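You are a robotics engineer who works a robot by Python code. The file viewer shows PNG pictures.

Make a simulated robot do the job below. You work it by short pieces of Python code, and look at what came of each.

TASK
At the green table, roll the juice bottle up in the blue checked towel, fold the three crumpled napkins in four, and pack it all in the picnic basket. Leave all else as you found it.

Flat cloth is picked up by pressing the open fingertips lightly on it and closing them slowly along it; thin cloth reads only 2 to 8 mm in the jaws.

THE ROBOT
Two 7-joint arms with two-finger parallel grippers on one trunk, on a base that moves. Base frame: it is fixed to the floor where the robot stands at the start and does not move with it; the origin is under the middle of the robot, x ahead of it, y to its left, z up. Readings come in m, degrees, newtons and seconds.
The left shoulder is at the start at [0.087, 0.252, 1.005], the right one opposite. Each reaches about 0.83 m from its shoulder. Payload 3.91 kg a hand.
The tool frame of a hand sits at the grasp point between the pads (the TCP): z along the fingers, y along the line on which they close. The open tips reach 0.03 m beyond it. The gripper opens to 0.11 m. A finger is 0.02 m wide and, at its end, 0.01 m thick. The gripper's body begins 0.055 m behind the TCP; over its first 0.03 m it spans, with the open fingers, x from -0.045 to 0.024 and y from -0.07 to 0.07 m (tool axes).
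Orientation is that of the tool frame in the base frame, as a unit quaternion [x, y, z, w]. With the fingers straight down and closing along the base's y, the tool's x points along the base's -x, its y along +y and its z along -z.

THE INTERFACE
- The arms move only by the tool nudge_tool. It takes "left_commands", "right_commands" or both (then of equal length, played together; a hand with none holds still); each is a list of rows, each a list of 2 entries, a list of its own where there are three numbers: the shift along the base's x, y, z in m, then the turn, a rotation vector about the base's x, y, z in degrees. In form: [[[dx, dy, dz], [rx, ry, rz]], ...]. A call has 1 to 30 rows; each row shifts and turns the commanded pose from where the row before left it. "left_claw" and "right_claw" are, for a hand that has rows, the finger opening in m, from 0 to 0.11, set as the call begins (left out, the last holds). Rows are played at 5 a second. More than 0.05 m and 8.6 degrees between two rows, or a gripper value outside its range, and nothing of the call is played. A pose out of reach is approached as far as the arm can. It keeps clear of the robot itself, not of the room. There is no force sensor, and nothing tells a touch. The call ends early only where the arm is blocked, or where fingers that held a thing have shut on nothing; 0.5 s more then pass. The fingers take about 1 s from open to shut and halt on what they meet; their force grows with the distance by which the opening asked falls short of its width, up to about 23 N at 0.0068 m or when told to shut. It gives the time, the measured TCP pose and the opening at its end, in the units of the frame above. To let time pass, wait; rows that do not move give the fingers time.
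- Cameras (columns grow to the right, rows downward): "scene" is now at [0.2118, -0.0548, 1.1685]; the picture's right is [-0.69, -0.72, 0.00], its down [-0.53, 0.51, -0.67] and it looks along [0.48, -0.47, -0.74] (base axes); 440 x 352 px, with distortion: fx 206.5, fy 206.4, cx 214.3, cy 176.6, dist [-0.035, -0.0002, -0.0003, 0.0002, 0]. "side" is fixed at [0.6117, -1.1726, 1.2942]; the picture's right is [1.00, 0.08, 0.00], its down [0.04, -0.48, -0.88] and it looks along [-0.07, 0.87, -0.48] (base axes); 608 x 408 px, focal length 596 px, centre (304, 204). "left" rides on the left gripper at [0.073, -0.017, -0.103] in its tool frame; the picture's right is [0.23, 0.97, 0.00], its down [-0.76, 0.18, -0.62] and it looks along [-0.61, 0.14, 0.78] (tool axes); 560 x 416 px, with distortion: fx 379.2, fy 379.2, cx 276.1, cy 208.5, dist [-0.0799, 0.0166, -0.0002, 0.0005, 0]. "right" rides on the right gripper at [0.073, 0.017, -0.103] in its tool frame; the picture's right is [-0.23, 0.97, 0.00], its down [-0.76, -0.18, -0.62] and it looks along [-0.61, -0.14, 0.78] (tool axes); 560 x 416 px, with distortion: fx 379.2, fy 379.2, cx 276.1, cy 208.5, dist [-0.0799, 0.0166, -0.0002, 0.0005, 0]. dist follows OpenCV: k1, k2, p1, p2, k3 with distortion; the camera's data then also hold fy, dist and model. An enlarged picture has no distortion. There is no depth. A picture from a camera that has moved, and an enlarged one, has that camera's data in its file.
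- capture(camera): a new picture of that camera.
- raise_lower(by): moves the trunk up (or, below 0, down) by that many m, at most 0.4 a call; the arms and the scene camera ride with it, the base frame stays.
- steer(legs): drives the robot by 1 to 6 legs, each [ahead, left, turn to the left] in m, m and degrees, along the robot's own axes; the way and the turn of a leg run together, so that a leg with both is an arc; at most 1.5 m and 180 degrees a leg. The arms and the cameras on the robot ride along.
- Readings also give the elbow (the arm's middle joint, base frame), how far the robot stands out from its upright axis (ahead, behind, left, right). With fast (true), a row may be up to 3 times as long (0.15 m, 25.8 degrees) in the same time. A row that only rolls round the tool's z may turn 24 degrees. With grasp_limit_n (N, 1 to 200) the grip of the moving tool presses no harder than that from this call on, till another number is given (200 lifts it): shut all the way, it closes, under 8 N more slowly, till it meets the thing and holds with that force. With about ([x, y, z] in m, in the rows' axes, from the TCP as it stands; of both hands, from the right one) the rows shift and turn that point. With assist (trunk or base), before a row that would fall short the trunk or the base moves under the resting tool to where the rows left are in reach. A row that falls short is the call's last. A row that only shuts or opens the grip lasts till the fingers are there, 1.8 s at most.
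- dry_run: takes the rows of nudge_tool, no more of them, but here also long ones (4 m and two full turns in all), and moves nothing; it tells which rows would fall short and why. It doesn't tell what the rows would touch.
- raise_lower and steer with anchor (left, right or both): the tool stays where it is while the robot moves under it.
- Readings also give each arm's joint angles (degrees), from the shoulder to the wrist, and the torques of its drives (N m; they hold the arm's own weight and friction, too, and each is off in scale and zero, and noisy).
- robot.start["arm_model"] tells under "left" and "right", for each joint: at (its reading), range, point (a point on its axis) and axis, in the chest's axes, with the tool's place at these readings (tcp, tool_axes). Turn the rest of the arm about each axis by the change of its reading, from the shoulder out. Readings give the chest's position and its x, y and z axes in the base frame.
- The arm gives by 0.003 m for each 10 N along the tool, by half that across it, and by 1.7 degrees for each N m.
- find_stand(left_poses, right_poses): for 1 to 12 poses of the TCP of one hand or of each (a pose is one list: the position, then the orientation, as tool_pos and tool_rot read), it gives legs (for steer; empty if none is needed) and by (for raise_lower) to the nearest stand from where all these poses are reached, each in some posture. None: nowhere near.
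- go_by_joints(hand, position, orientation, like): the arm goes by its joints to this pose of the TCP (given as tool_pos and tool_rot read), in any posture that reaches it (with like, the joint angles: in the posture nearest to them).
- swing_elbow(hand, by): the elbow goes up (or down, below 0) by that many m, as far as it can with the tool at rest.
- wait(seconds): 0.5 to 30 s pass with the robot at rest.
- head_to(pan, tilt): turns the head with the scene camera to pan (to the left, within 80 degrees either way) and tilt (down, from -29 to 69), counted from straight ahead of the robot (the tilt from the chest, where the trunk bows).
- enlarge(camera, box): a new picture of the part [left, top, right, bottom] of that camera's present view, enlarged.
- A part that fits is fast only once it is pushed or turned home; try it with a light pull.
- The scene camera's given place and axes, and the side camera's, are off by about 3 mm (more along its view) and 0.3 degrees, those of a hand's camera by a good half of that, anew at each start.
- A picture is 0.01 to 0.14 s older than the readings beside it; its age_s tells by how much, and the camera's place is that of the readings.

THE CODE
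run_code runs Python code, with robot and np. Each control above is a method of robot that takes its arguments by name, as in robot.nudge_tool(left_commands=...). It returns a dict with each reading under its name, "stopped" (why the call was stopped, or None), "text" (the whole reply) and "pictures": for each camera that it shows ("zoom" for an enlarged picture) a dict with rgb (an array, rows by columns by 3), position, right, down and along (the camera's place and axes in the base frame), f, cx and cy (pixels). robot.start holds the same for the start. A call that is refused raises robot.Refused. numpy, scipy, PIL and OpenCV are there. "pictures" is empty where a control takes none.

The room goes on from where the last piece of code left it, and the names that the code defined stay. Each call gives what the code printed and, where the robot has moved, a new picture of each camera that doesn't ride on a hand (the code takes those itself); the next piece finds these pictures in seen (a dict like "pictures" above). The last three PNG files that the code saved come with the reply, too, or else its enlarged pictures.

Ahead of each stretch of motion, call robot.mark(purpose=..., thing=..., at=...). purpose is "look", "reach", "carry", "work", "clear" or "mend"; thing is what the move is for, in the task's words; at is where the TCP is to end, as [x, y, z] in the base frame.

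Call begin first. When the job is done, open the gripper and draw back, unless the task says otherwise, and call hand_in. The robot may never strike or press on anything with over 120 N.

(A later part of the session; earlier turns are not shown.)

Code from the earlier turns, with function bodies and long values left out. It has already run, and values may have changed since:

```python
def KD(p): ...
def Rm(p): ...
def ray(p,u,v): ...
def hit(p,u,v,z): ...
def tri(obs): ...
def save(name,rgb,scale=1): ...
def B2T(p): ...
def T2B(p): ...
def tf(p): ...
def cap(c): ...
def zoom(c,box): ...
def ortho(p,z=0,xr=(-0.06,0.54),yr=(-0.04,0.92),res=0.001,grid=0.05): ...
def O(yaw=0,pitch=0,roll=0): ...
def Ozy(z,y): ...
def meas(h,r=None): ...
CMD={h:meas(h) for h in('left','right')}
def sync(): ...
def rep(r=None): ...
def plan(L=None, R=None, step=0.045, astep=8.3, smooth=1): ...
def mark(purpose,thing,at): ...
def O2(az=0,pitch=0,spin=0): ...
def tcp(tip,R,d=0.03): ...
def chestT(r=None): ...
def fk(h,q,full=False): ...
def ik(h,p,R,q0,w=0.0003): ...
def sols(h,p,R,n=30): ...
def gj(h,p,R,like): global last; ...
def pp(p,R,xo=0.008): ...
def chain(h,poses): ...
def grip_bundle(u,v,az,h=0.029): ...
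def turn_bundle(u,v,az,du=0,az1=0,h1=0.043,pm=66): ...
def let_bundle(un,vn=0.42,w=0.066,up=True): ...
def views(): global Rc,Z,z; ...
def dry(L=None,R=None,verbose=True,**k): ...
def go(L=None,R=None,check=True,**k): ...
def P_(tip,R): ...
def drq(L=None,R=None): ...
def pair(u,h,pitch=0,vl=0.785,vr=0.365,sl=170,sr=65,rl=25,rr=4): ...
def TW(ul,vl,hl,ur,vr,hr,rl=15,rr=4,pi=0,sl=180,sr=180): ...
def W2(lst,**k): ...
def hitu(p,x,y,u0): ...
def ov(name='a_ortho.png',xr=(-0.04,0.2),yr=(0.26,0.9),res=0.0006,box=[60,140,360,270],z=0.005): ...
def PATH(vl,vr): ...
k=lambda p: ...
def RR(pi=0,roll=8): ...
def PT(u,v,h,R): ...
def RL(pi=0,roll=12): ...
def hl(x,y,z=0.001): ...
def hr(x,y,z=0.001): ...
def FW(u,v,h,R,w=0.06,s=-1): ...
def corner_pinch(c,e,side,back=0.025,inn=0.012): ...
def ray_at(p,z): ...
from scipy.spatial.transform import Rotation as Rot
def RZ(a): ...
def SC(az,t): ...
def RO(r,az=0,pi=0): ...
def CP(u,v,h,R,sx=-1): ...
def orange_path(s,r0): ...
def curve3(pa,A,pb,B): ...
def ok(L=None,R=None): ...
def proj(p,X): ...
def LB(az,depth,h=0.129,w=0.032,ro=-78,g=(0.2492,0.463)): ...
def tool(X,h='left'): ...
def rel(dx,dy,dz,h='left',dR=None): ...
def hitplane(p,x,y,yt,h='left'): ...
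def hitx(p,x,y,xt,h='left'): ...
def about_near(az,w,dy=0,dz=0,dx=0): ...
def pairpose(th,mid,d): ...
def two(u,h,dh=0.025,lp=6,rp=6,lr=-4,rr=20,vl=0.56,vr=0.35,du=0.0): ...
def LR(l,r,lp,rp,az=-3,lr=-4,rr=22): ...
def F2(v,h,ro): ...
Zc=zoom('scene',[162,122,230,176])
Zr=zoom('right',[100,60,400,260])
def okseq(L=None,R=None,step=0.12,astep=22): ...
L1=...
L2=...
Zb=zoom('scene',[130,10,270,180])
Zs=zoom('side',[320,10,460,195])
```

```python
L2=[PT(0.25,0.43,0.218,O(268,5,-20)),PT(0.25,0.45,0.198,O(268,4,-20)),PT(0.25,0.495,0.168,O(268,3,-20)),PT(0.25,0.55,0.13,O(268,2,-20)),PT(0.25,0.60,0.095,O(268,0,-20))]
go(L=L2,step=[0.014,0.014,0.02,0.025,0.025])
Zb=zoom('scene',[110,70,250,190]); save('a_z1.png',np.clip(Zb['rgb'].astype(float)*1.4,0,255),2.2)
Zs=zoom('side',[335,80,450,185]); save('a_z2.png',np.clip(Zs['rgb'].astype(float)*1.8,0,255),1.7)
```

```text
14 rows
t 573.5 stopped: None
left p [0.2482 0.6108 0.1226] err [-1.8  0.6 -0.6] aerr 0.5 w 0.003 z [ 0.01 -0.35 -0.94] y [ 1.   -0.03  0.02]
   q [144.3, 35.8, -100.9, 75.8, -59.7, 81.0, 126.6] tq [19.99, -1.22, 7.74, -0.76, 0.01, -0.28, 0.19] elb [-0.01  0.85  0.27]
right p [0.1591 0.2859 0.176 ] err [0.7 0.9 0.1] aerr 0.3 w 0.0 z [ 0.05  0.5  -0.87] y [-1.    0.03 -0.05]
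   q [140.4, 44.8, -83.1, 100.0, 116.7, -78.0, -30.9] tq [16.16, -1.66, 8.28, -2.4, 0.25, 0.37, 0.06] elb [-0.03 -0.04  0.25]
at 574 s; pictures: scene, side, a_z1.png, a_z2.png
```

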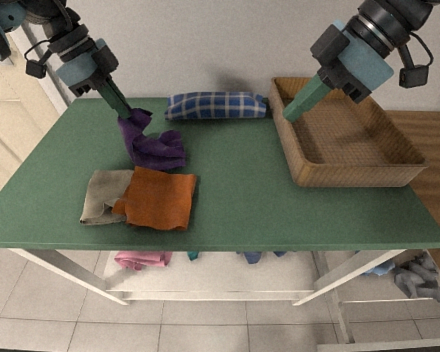

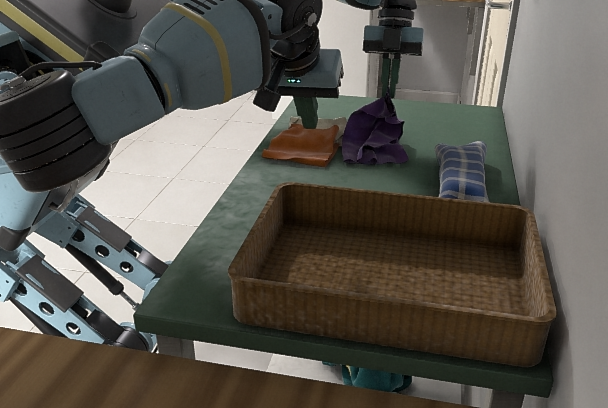

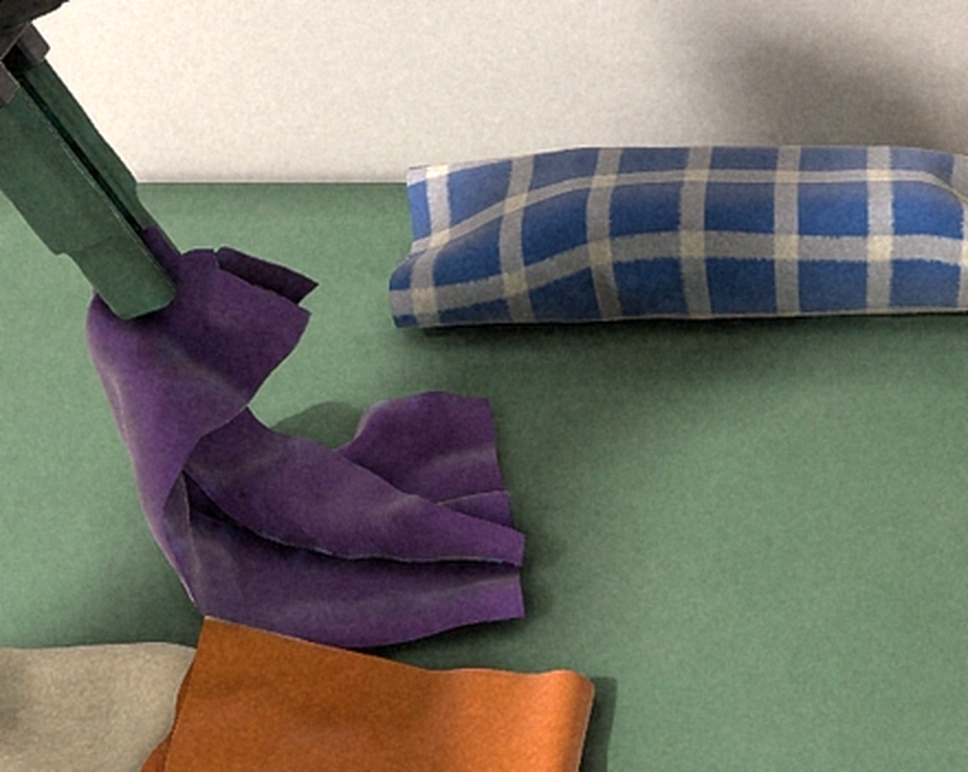

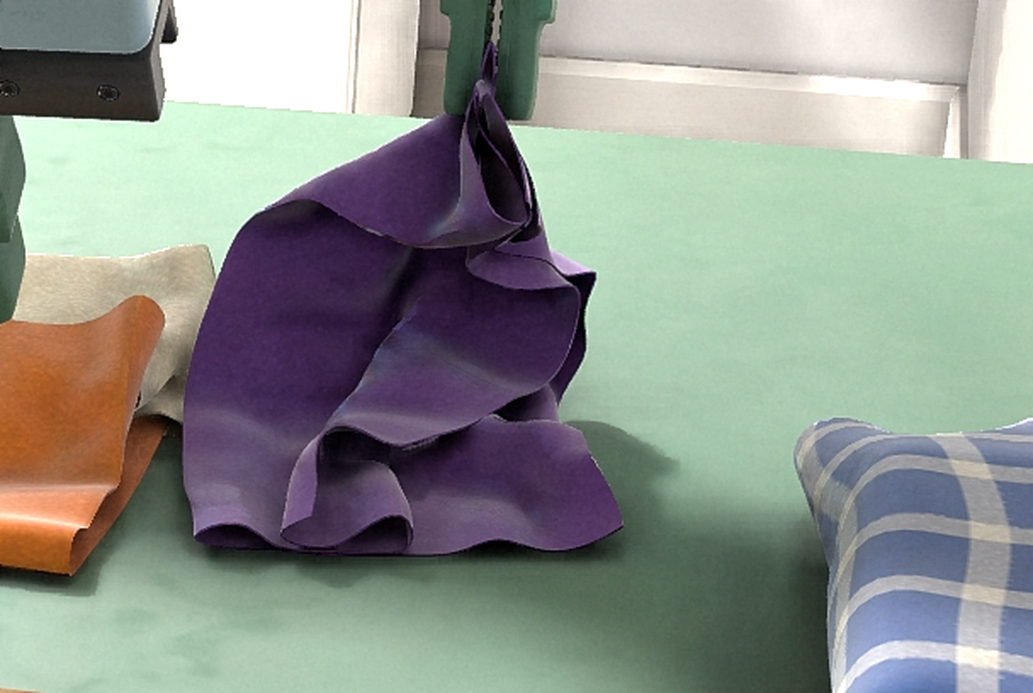

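```python
for nm,x,y,z in [('fold end',523,615,0.006),('pleat near',522,566,0.01),('pleat top',523,535,0.018),('lower fold',510,492,0.008),('A',488,398,0.004)]: print(nm,hit(Zb,x/2.2,y/2.2,z).round(4))
RT_=O(90,3,20)
mark('work','purple napkin',CP(0.19,0.495,0.003,RT_,1)[0])
go(R=[PT(0.185,0.41,0.09,O(90,3,25)),CP(0.195,0.478,0.04,RT_,1)],step=0.04)
Rr=cap('right'); Zr=zoom('right',[100,20,400,240]); save('a_r.png',np.clip(Zr['rgb']*1.8,0,255),1.7)
Zb=zoom('scene',[130,110,220,185]); save('a_z1.png',np.clip(Zb['rgb'].astype(float)*1.6,0,255),2)
```

```text
fold end [0.1795 0.4887 0.006 ]
pleat near [0.2    0.4905 0.01  ]
pleat top [0.2078 0.49   0.018 ]
lower fold [0.2422 0.4993 0.008 ]
A [0.3051 0.5151 0.004 ]
7 rows
t 575.4 stopped: None
left p [0.2482 0.6107 0.1228] err [-1.8  0.5 -0.4] aerr 0.5 w 0.003 z [ 0.01 -0.35 -0.94] y [ 1.   -0.03  0.02]
   q [144.5, 35.8, -100.9, 75.8, -59.7, 81.1, 126.6] tq [18.07, 0.05, 7.38, -0.21, 0.18, -0.43, 0.14] elb [-0.01  0.85  0.27]
right p [0.1948 0.4785 0.0712] err [ 1.3  1.4 -0.4] aerr 0.5 w 0.0 z [ 0.04  0.34 -0.94] y [-1.    0.01 -0.04]
   q [135.4, 10.8, -92.6, 79.5, 104.5, -71.6, -21.5] tq [18.82, 1.38, 8.61, -1.83, 0.03, 0.37, 0.09] elb [0.05 0.14 0.24]
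at 575 s; pictures: scene, side, a_r.png, a_z1.png
```

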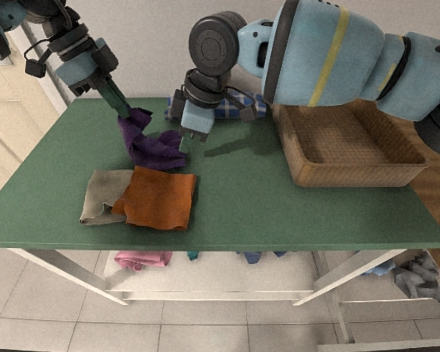

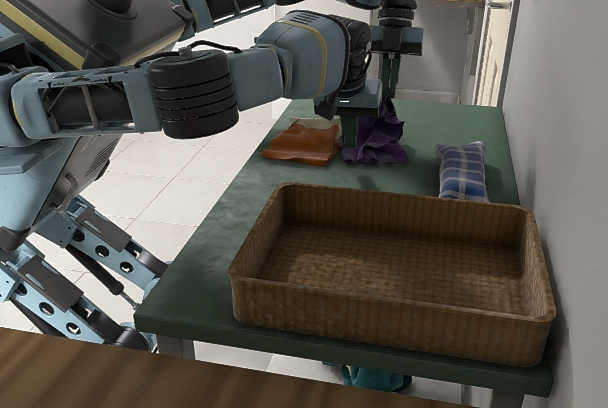

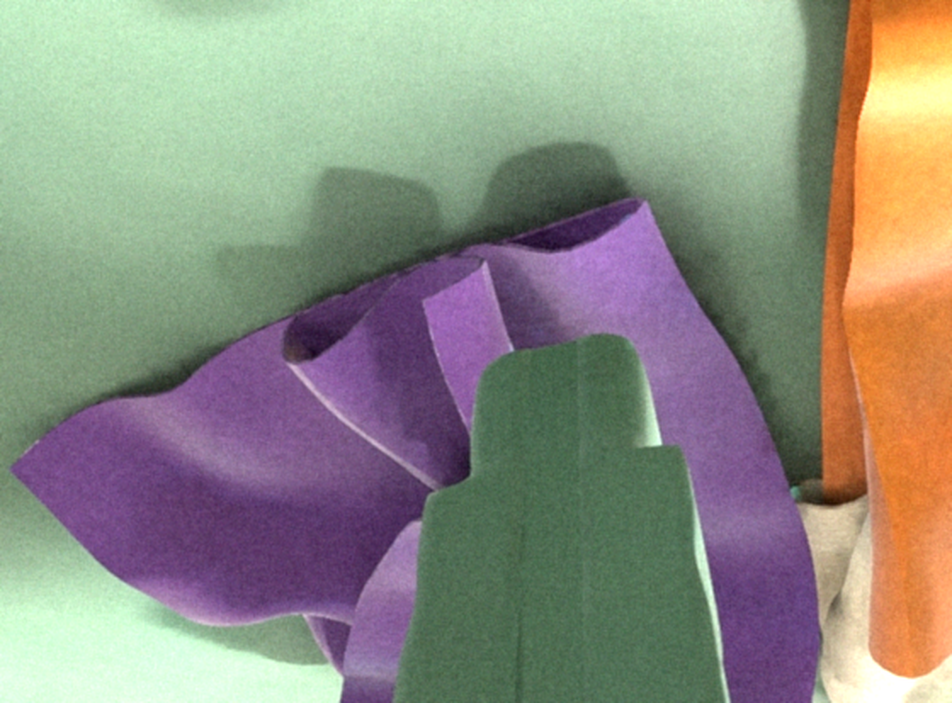

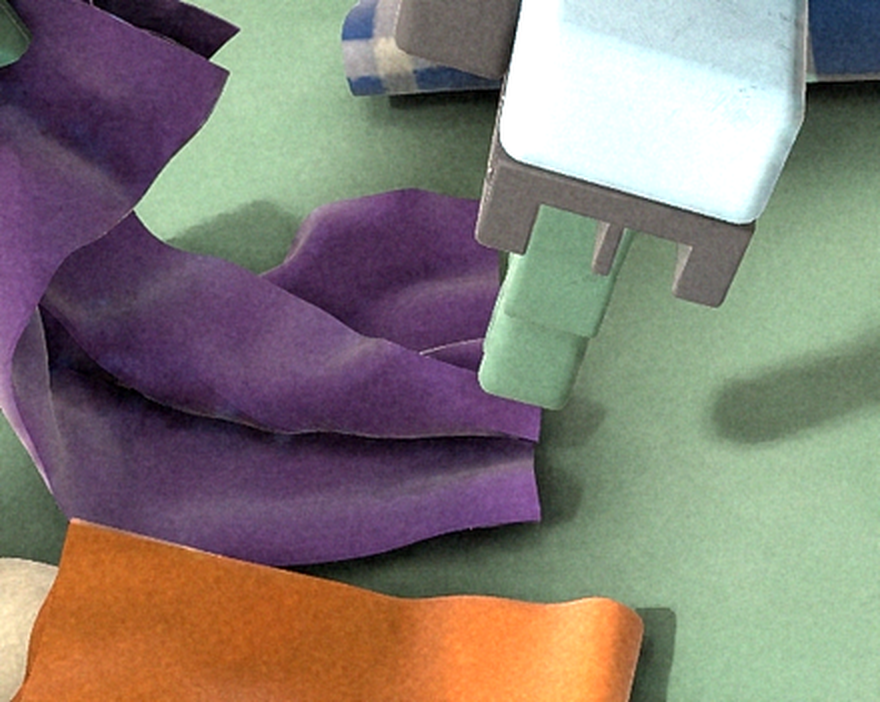

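```python
for nm,x,y,z in [('fold end',643,199,0.005),('fold edge',700,310,0.005),('fold edge',770,430,0.005),('pleat near',484,262,0.009),('pleat near',510,345,0.01),('D',423,302,0.018),('lower fold',285,352,0.008),('lower fold',430,488,0.008),('A',12,468,0.004),('edge',380,275,0.002)]: print(nm,hit(Zr,x/1.7,y/1.7,z).round(4))
print(tri([(Zr,423/1.7,302/1.7),(Zs,315/1.7,520/1.7)]),tri([(Zr,484/1.7,262/1.7),(Zs,283/1.7,535/1.7)]))
```

```text
fold end [0.182  0.4886 0.005 ]
fold edge [0.1768 0.5125 0.005 ]
fold edge [0.1682 0.5457 0.005 ]
pleat near [0.2064 0.4905 0.009 ]
pleat near [0.207  0.5071 0.01  ]
D [0.2146 0.4875 0.018 ]
lower fold [0.2429 0.5011 0.008 ]
lower fold [0.2321 0.5417 0.008 ]
A [0.3064 0.5198 0.004 ]
edge [0.2247 0.4949 0.002 ]
(array([0.217 , 0.4918, 0.0144]), array([0.0012, 0.0012])) (array([0.2078, 0.4917, 0.0089]), array([0.0015, 0.0015]))
at 575 s; pictures: none, as the robot has not moved
```

```python
RT_=RZ(10)*O(90,3,24)
def NP(u,v,h,w,R=None):
    R=RT_ if R is None else R
    return (np.array([u,v,h])-R.apply([0.01,w/2+0.005,0.03]),R)
Rw=[NP(0.187,0.497,0.018,0),NP(0.187,0.502,0.0012,0)]
Rw2=[NP(0.187,0.502,0.0012,w) for w in (0.03,0.055,0.075,0.092)]
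print(ok(R=Rw+Rw2))
go(R=Rw,step=0.014,quiet=True)
go(R=Rw2,rc=0.092,grasp_limit_n=20)
Rr=cap('right'); save('a_r.png',np.clip(Rr['rgb']*1.7,0,255),1.7)
Zb=zoom('scene',[120,100,220,185]); save('a_z1.png',np.clip(Zb['rgb'].astype(float)*1.6,0,255),2)
```

```text
True
4 rows
t 578.0 stopped: None
left p [0.248  0.6107 0.1229] err [-2.   0.4 -0.3] aerr 0.5 w 0.003 z [ 0.01 -0.35 -0.94] y [ 1.   -0.03  0.02]
   q [144.4, 35.8, -100.9, 75.8, -59.7, 81.1, 126.6] tq [19.21, -0.17, 8.48, -0.96, 0.04, -0.39, 0.15] elb [-0.01  0.85  0.27]
right p [0.2365 0.5074 0.0361] err [0.2 0.9 1. ] aerr 0.6 w 0.092 z [-0.03  0.41 -0.91] y [-0.99 -0.15 -0.04]
   q [128.1, 2.7, -89.5, 60.2, 106.6, -72.4, -43.5] tq [18.97, 0.74, 6.64, -0.7, -0.07, 0.17, 0.03] elb [0.05 0.19 0.2 ]
at 578 s; pictures: scene, side, a_r.png, a_z1.png
```

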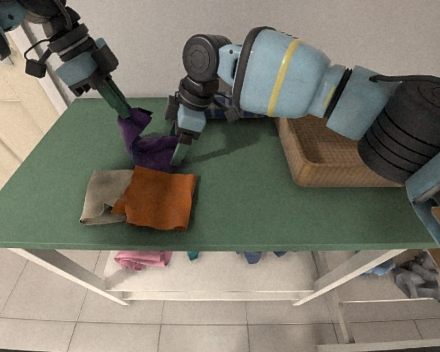

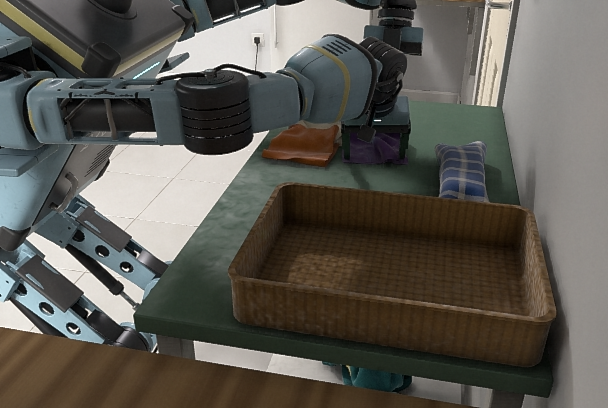

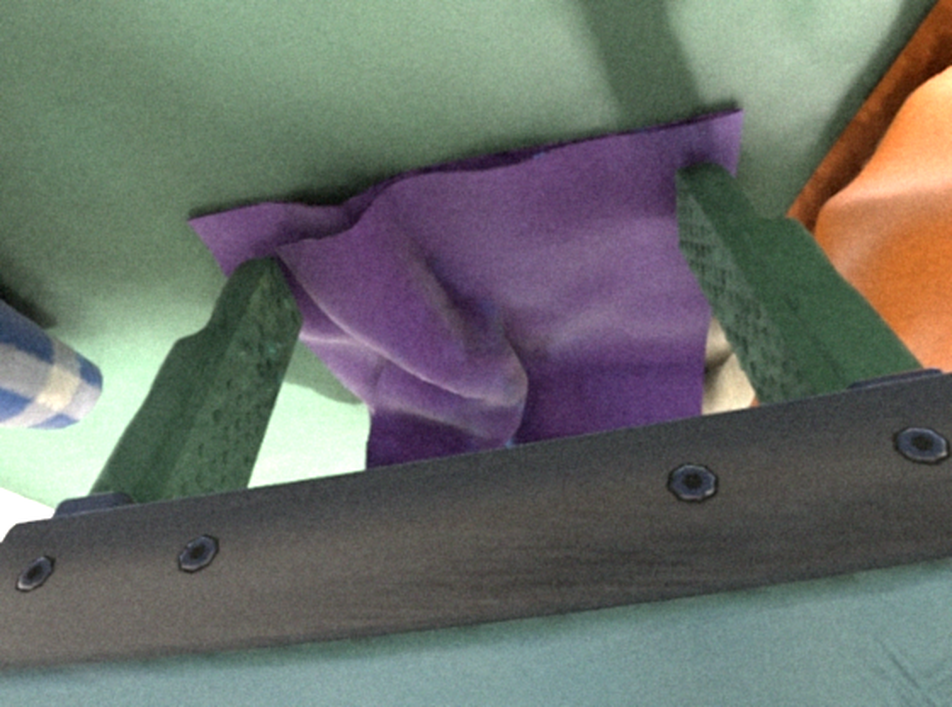

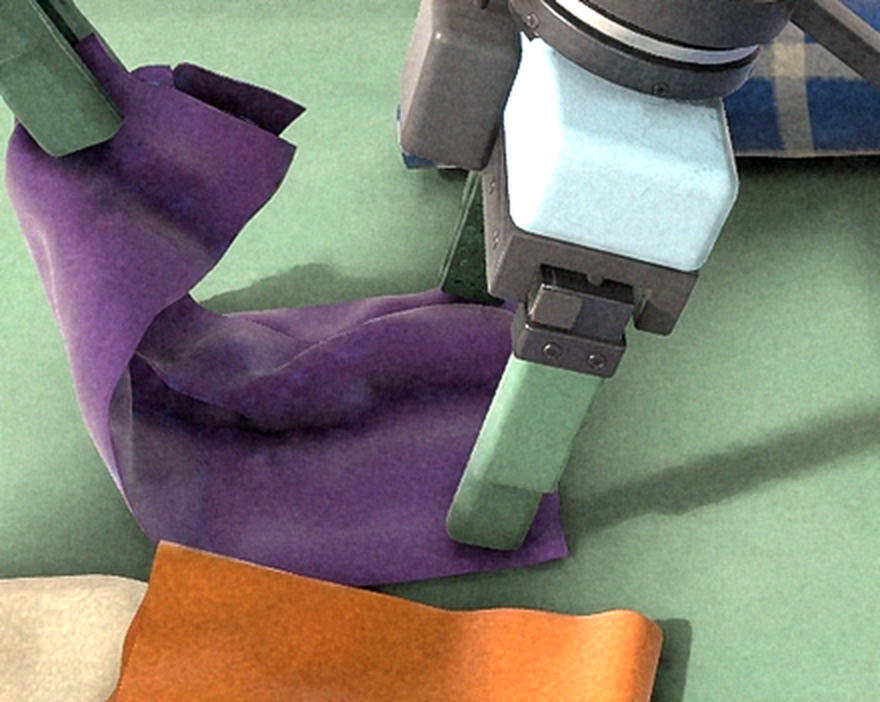

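```python
p,R=CMD['right']
Rw=[(p+np.array([0,-0.012,0.025]),R),PT(0.225,0.42,0.07,O(90,2,28)),PT(0.225,0.39,0.06,O(90,0,32)),PT(0.225,0.39,0.06,O(90,0,32))]
Lw=[PT(0.249,0.60,0.095,O(268,0,-20)),PT(0.244,0.578,0.08,O(270,0,-12)),PT(0.239,0.552,0.055,O(273,0,-2)),PT(0.237,0.536,0.034,O(274,0,4))]
print(ok(Lw,Rw))
mark('work','purple napkin',PT(0.236,0.53,0.01,O(274,0,4))[0])
go(L=Lw,R=Rw,rc=0.03,step=0.022)
Rr=cap('right'); save('a_r.png',np.clip(Rr['rgb']*1.7,0,255),1.5)
Zb=zoom('scene',[115,100,215,185]); save('a_z1.png',np.clip(Zb['rgb'].astype(float)*1.6,0,255),2)
Ll=cap('left'); save('a_l.png',np.clip(Ll['rgb']*1.3,0,255),1.5)
```

```text
True
11 rows
t 580.6 stopped: None
left p [0.2353 0.5343 0.0638] err [-1.7  0.4 -0.1] aerr 0.2 w 0.003 z [ 0.    0.07 -1.  ] y [1.   0.07 0.01]
   q [145.5, 17.2, -110.7, 75.2, -70.1, 84.7, 147.1] tq [20.29, 1.42, 6.88, -1.75, -0.3, -0.2, 0.14] elb [0.03 0.75 0.29]
right p [0.2263 0.3751 0.085 ] err [ 1.3  1.  -0.4] aerr 0.4 w 0.0299 z [ 0.    0.53 -0.85] y [-1.    0.01 -0.  ]
   q [129.5, 27.9, -85.5, 82.5, 111.2, -70.7, -36.8] tq [19.41, -0.57, 8.59, -1.03, 0.33, 0.38, 0.11] elb [0.03 0.04 0.21]
at 581 s; pictures: scene, side, a_r.png, a_z1.png, a_l.png
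```

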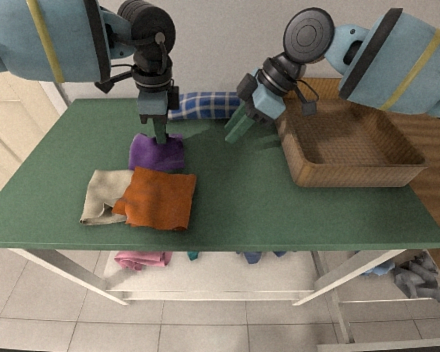

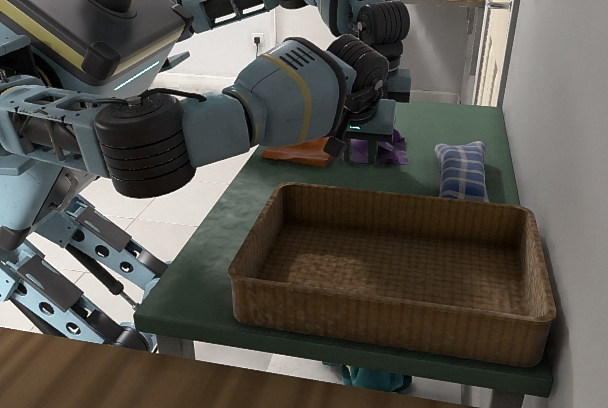

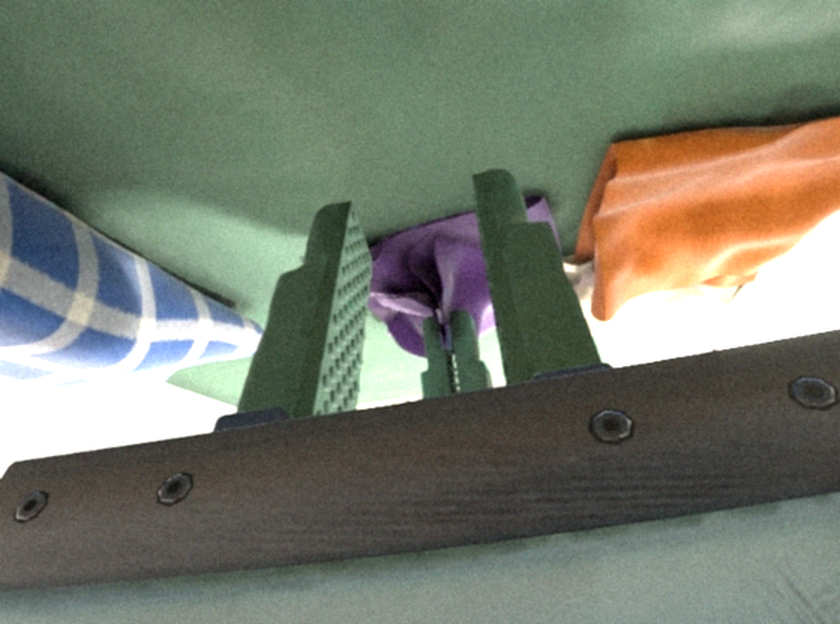

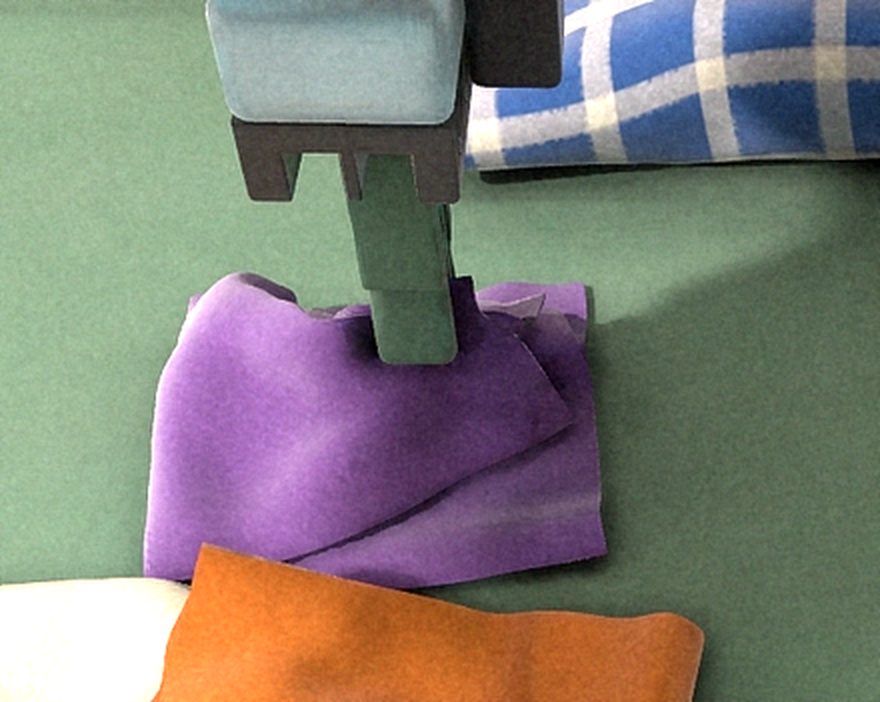

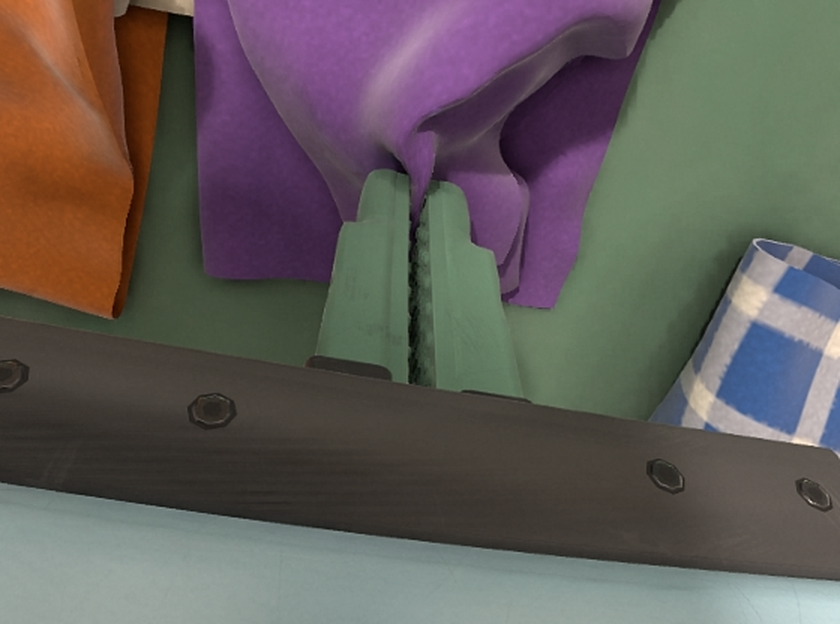

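```python
Rq=O(274,0,1)
go(L=[PT(0.243,0.531,0.022,Rq),PT(0.243,0.528,0.0095,Rq)],step=0.01,quiet=True)
Zb=zoom('scene',[115,100,215,185]); save('a_z0.png',np.clip(Zb['rgb'].astype(float)*1.6,0,255),1.6)
go(L=[PT(0.241,0.528,0.008,Rq),PT(0.239,0.528,0.007,Rq),PT(0.238,0.528,0.007,Rq)],lc=0.062,step=0.01)
Zb=zoom('scene',[115,100,215,185]); save('a_z1.png',np.clip(Zb['rgb'].astype(float)*1.6,0,255),2)
Ll=cap('left'); save('a_l.png',np.clip(Ll['rgb']*1.3,0,255),1.5)
```

```text
3 rows
t 583.0 stopped: None
left p [0.2363 0.5278 0.0363] err [-1.7  0.3 -0.7] aerr 0.3 w 0.0614 z [ 0.    0.01 -1.  ] y [1.   0.07 0.  ]
   q [142.5, 18.1, -110.5, 76.2, -71.0, 80.4, 147.4] tq [19.74, 0.79, 7.42, -1.24, -0.16, -0.05, 0.14] elb [0.03 0.75 0.27]
right p [0.2263 0.3752 0.085 ] err [ 1.3  1.1 -0.4] aerr 0.4 w 0.0299 z [ 0.    0.53 -0.85] y [-1.    0.01 -0.  ]
   q [129.5, 27.9, -85.5, 82.5, 111.2, -70.7, -36.8] tq [19.15, 0.08, 8.62, -1.08, 0.29, 0.38, 0.02] elb [0.03 0.04 0.21]
at 583 s; pictures: scene, side, a_z0.png, a_z1.png, a_l.png
```

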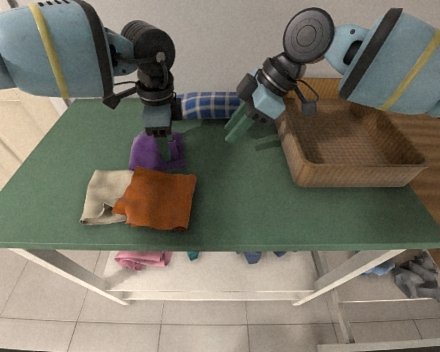

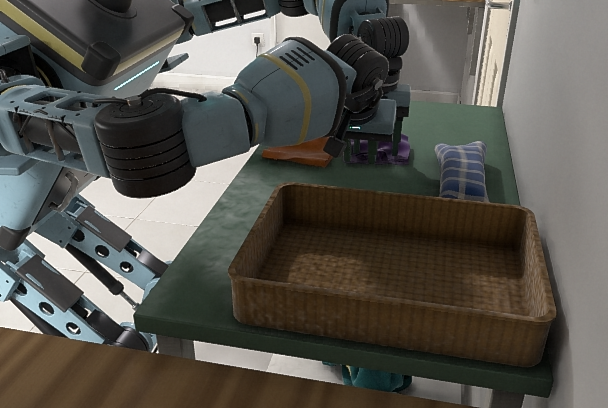

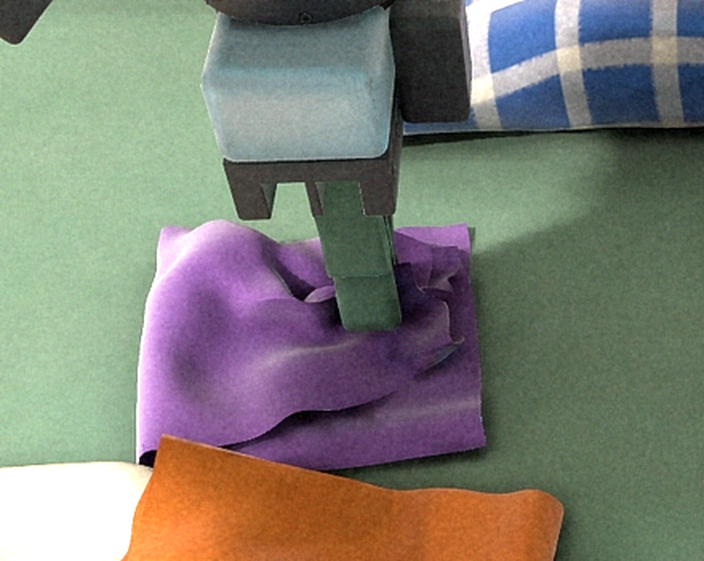

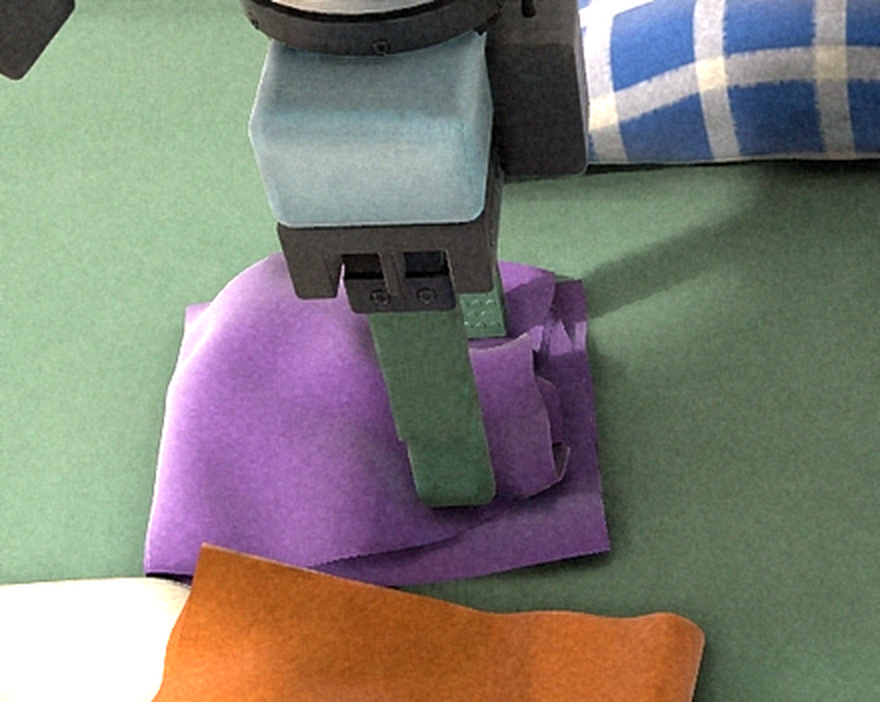

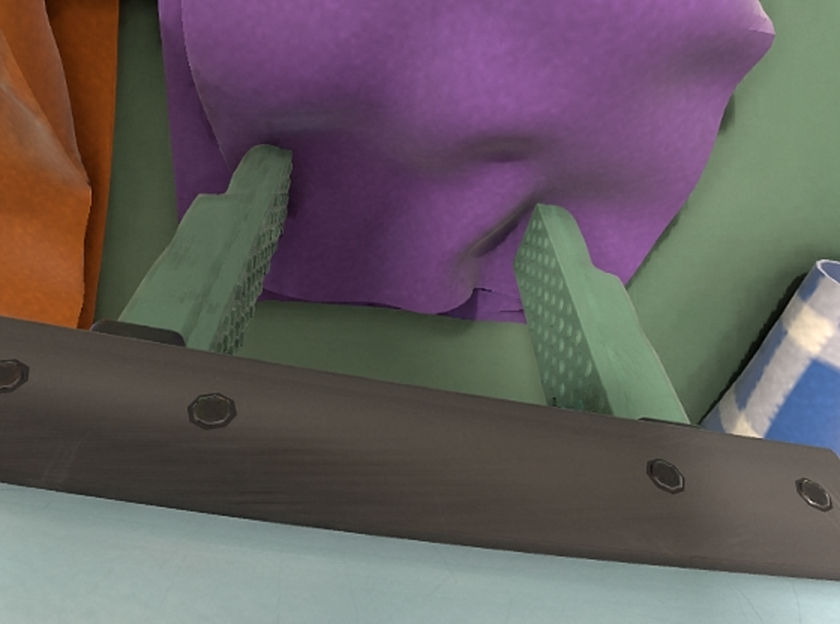

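```python
Lw=[PT(0.238,0.53,0.035,Rq),PT(0.225,0.57,0.10,O(262,3,-8)),PT(0.20,0.62,0.12,O(240,5,-14))]
mark('clear','purple napkin',Lw[-1][0])
go(L=Lw,step=0.035)
Zb=zoom('scene',[70,100,220,240]); save('a_z1.png',np.clip(Zb['rgb'].astype(float)*1.4,0,255),2.2)
Zr=zoom('right',[190,80,400,250]); save('a_r.png',np.clip(Zr['rgb']*1.7,0,255),1.5)
Zs=zoom('side',[335,110,430,180]); save('a_z2.png',np.clip(Zs['rgb'].astype(float)*1.8,0,255),1.4)
```

```text
7 rows
t 585.0 stopped: None
left p [0.1955 0.6275 0.149 ] err [-1.9  0.3  0. ] aerr 0.4 w 0.0616 z [ 0.09 -0.25 -0.97] y [ 0.86 -0.47  0.2 ]
   q [150.0, 43.8, -99.4, 93.0, -66.5, 82.7, 109.0] tq [16.53, -1.66, 8.23, -1.65, -0.21, -0.46, 0.06] elb [-0.04  0.88  0.29]
right p [0.2263 0.3748 0.0851] err [ 1.3  0.7 -0.3] aerr 0.4 w 0.0299 z [ 0.    0.53 -0.85] y [-1.    0.01 -0.  ]
   q [129.7, 27.9, -85.4, 82.6, 111.2, -70.8, -36.7] tq [19.57, -0.24, 8.81, -1.11, 0.35, 0.33, 0.04] elb [0.03 0.04 0.21]
at 585 s; pictures: scene, side, a_z1.png, a_r.png, a_z2.png
```

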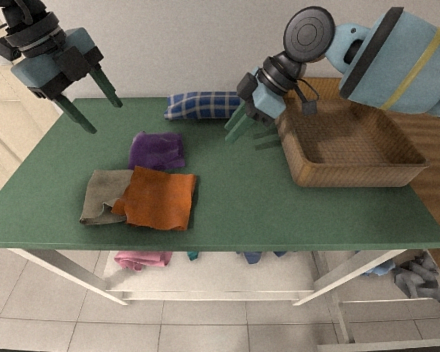

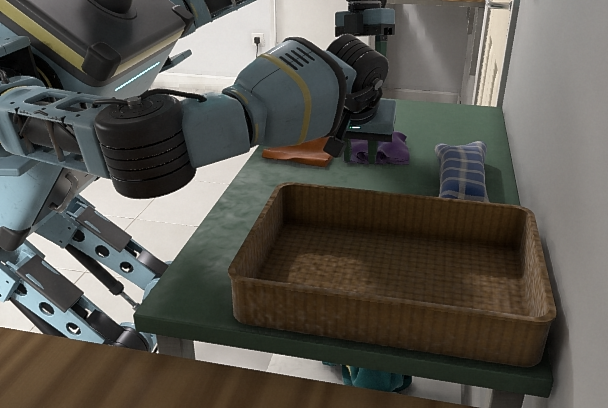

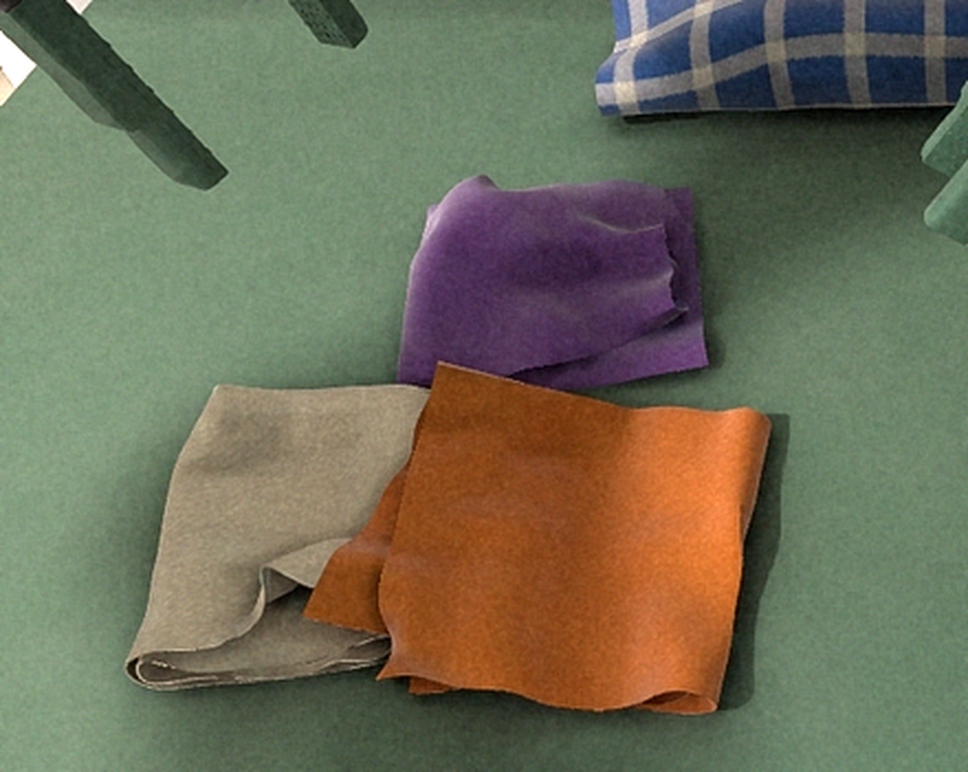

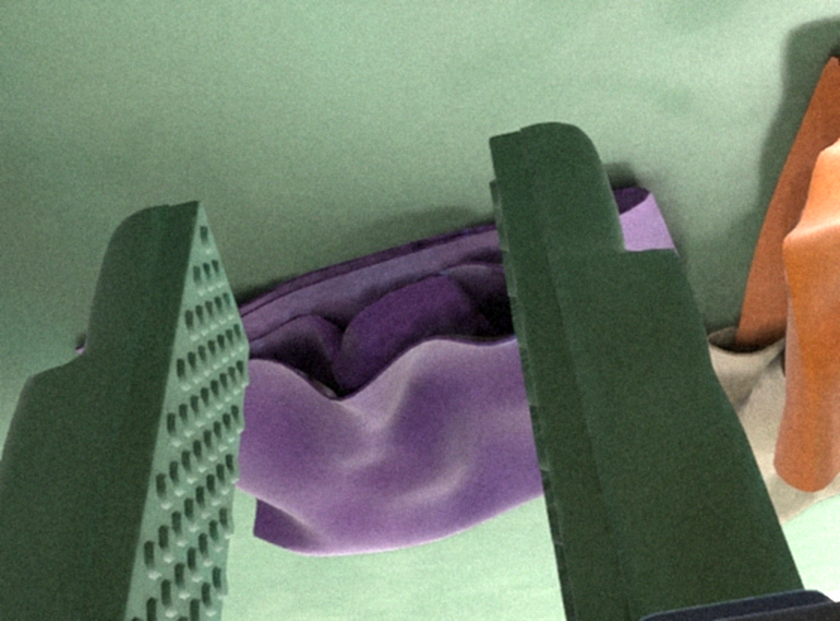

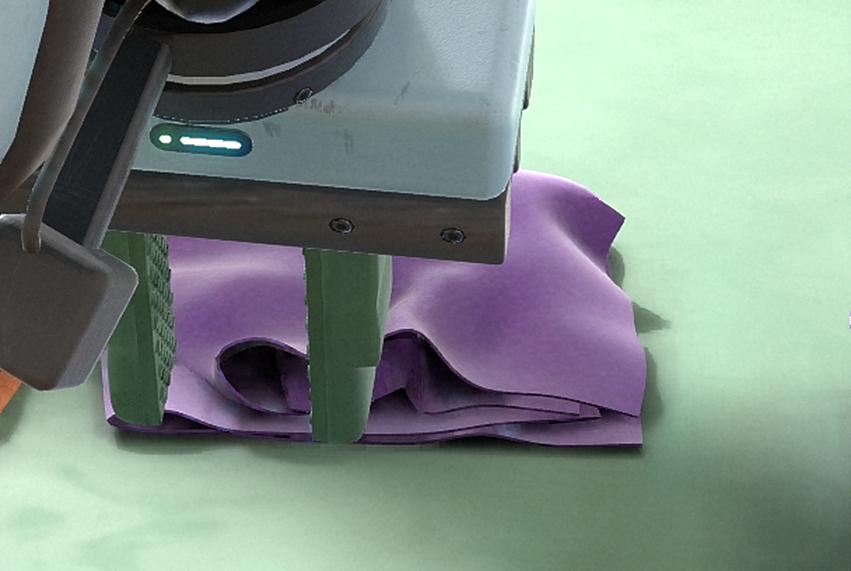

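```python
Zb=zoom('scene',[150,60,440,200]); save('a_z1.png',Zb['rgb'],2.2)
Zs=zoom('side',[420,130,510,210]); save('a_z2.png',np.clip(Zs['rgb'].astype(float)*1.3,0,255),1.2)
Ll=cap('left'); save('a_l.png',np.clip(Ll['rgb']*1.2,0,255),1.4)
for az,pi,ro in [(0,10,20),(0,10,30),(0,15,20),(0,15,30),(0,20,0),(0,20,10),(0,20,20),(0,25,0),(0,25,15),(0,30,0),(0,12,38)]:
    R=RZ(az)*O(90,pi,ro)
    print(az,pi,ro,okseq(R=[PT(0.36,0.41,0.11,R),PT(0.392,0.425,0.03,R)])[1]==True)
```

```text
0 10 20 False
0 10 30 False
0 15 20 False
0 15 30 True
0 20 0 False
0 20 10 True
0 20 20 True
0 25 0 True
0 25 15 True
0 30 0 True
0 12 38 True
at 585 s; pictures: scene, side, a_z1.png, a_z2.png, a_l.png
```

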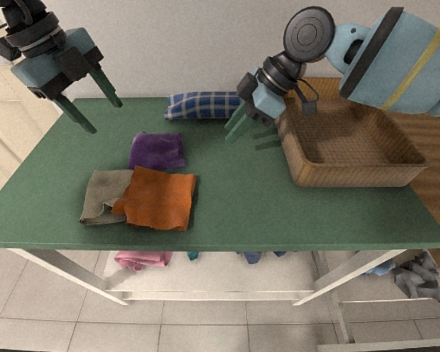

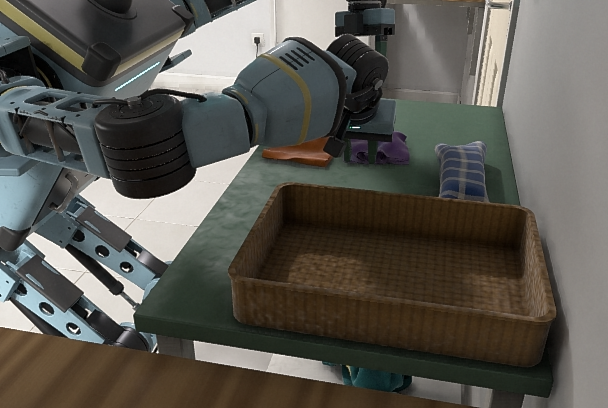

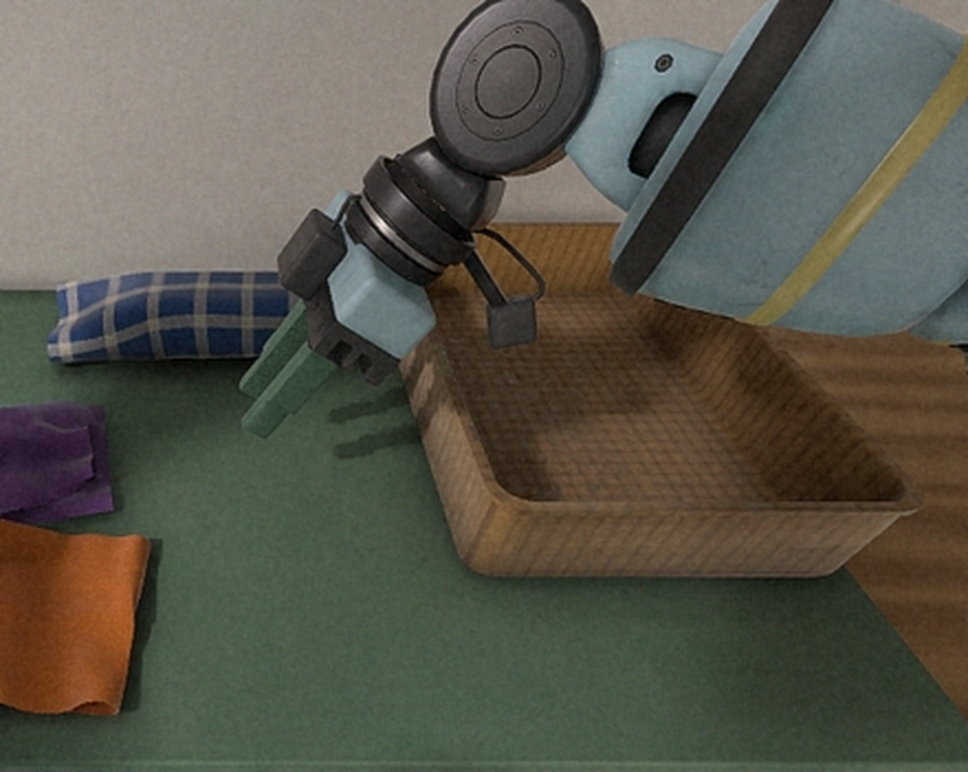

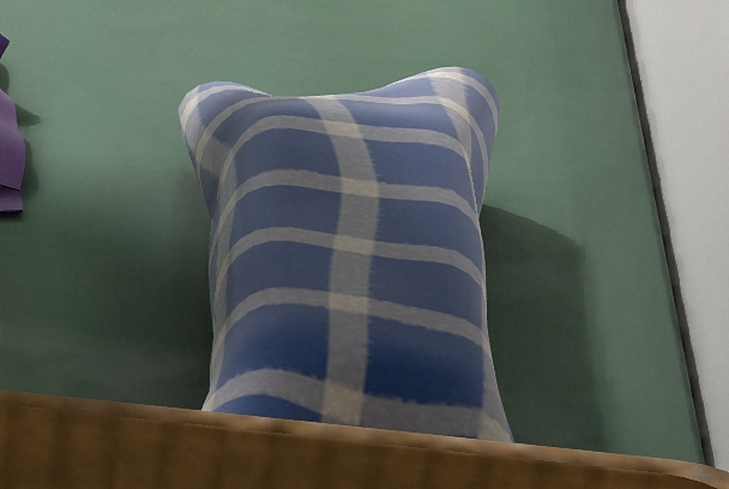

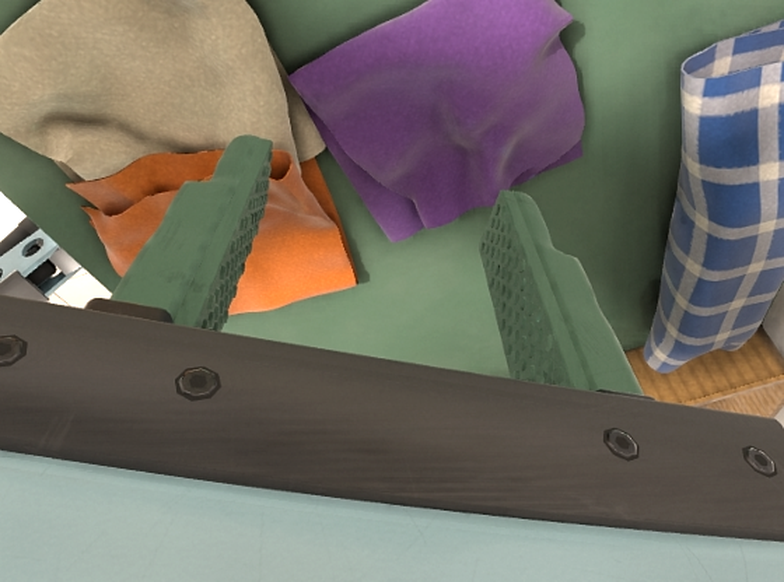

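```python
RG=O(90,14,32)
Rw=[PT(0.29,0.385,0.095,O(90,8,32)),PT(0.372,0.392,0.085,RG)]
print(okseq(R=Rw+[PT(0.394,0.432,0.019,RG),PT(0.37,0.41,0.14,RG)]))
mark('reach','juice bottle rolled in the towel',PT(0.394,0.432,0.019,RG)[0])
go(R=Rw,rc=0.088)
Rr=cap('right'); save('a_r.png',np.clip(Rr['rgb']*1.3,0,255),1.6)
Zs=zoom('side',[400,80,520,210]); save('a_z2.png',np.clip(Zs['rgb'].astype(float)*1.3,0,255),1.4)
```

```text
(5, True)
4 rows
t 586.2 stopped: None
left p [0.1954 0.6278 0.1493] err [-2.   0.6  0.3] aerr 0.4 w 0.0616 z [ 0.09 -0.25 -0.97] y [ 0.86 -0.47  0.2 ]
   q [150.7, 43.6, -100.7, 93.0, -65.8, 82.1, 108.8] tq [16.57, -2.18, 8.08, -1.09, -0.09, -0.53, 0.15] elb [-0.04  0.88  0.29]
right p [0.3655 0.3774 0.1104] err [0.8 0.8 0.7] aerr 0.3 w 0.0883 z [ 0.24  0.52 -0.82] y [-0.97  0.13 -0.2 ]
   q [131.6, 10.8, -85.2, 43.4, 108.8, -69.2, -55.0] tq [21.91, 0.19, 5.9, -0.77, 0.27, 0.53, 0.1] elb [0.05 0.14 0.22]
at 586 s; pictures: scene, side, a_r.png, a_z2.png
```

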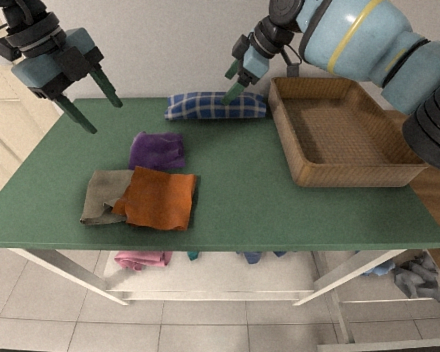

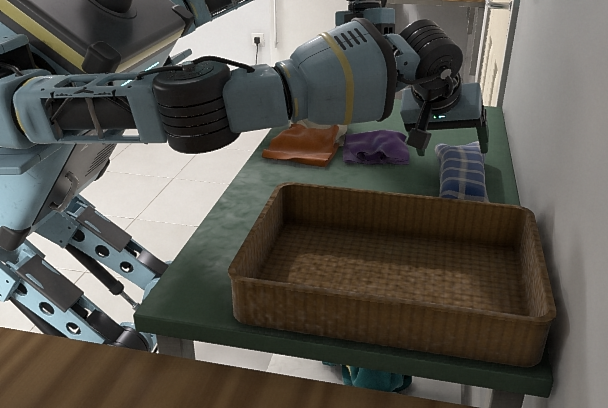

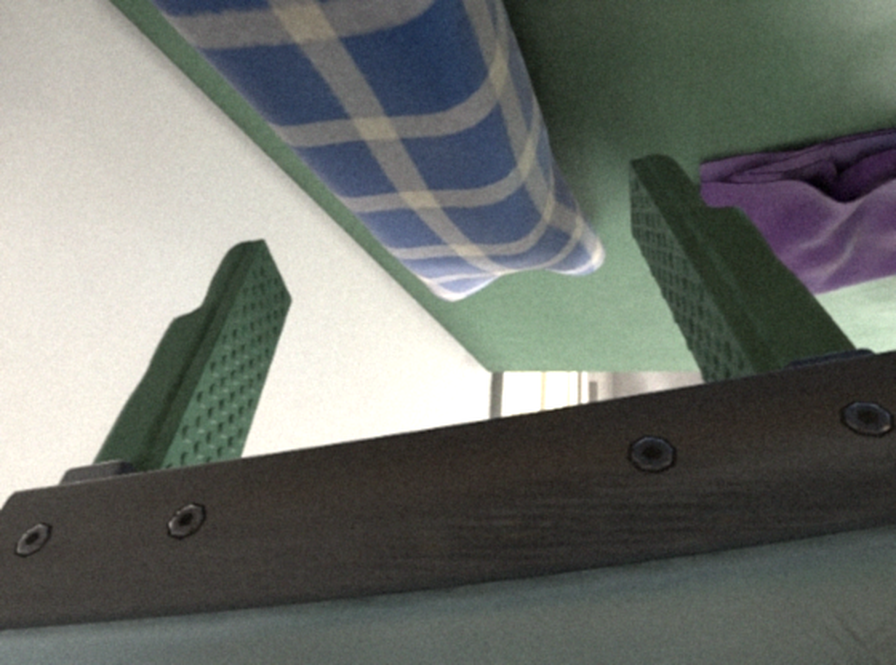

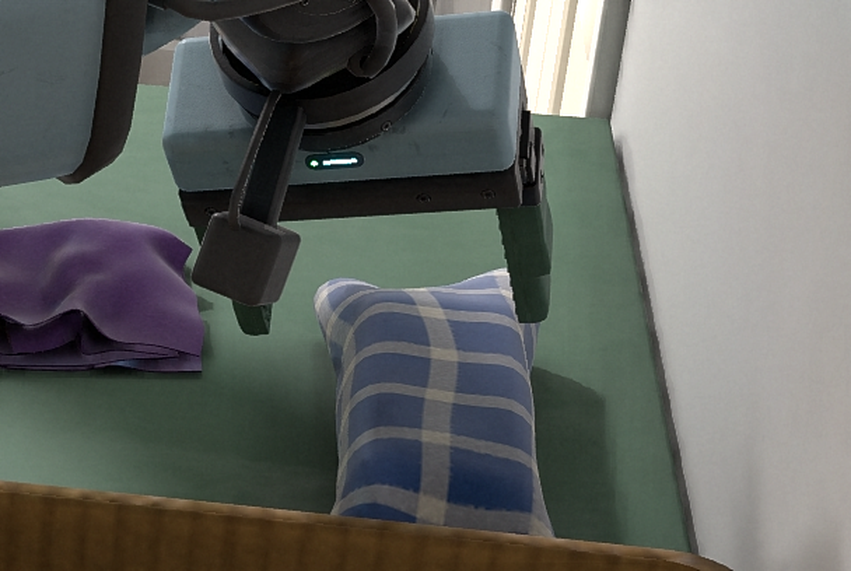

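```python
for nm,pts,z in [('far top',[(160,10),(275,130),(340,205)],0.05),('near top',[(462,20),(497,120),(515,190)],0.05),('near bottom',[(505,2),(545,130),(562,190)],0.004)]:
    print(nm,[hit(Rr,x/1.6,y/1.6,z)[:2].round(4).tolist() for x,y in pts])
for x,y in [(338,440),(533,440),(336,500),(535,500)]: print(hit(Zs,x/1.4,y/1.4,0.042).round(4))
def OG(pi,ro,az=0): return RZ(az)*Rot.from_rotvec([0,-np.radians(pi),0])*O(90,0,ro)
for pi,ro in [(14,30),(16,30),(18,28),(16,34)]:
    R=OG(pi,ro); print(pi,ro,R.as_matrix()[:,1].round(2),okseq(R=[PT(0.385,0.41,0.06,R),PT(0.395,0.432,0.019,R),PT(0.37,0.41,0.13,R)])[1])
```

```text
far top [[0.4239, 0.3407], [0.4234, 0.3869], [0.4253, 0.4311]]
near top [[0.3595, 0.3616], [0.3604, 0.3971], [0.3632, 0.4333]]
near bottom [[0.3609, 0.4013], [0.3598, 0.4664], [0.3596, 0.5127]]
[0.3601 0.3762 0.042 ]
[0.4308 0.3918 0.042 ]
[0.3604 0.3272 0.042 ]
[0.4294 0.3424 0.042 ]
14 30 [-0.97  0.   -0.24] right hand would fall short: row 2 (row 2: the arm is stretched; short by 0.021 m and 0.0 degrees; another posture of the arm reaches the last pose; with assist
16 30 [-0.96  0.   -0.28] True
18 28 [-0.95  0.   -0.31] True
16 34 [-0.96  0.   -0.28] True
at 586 s; pictures: scene, side
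```

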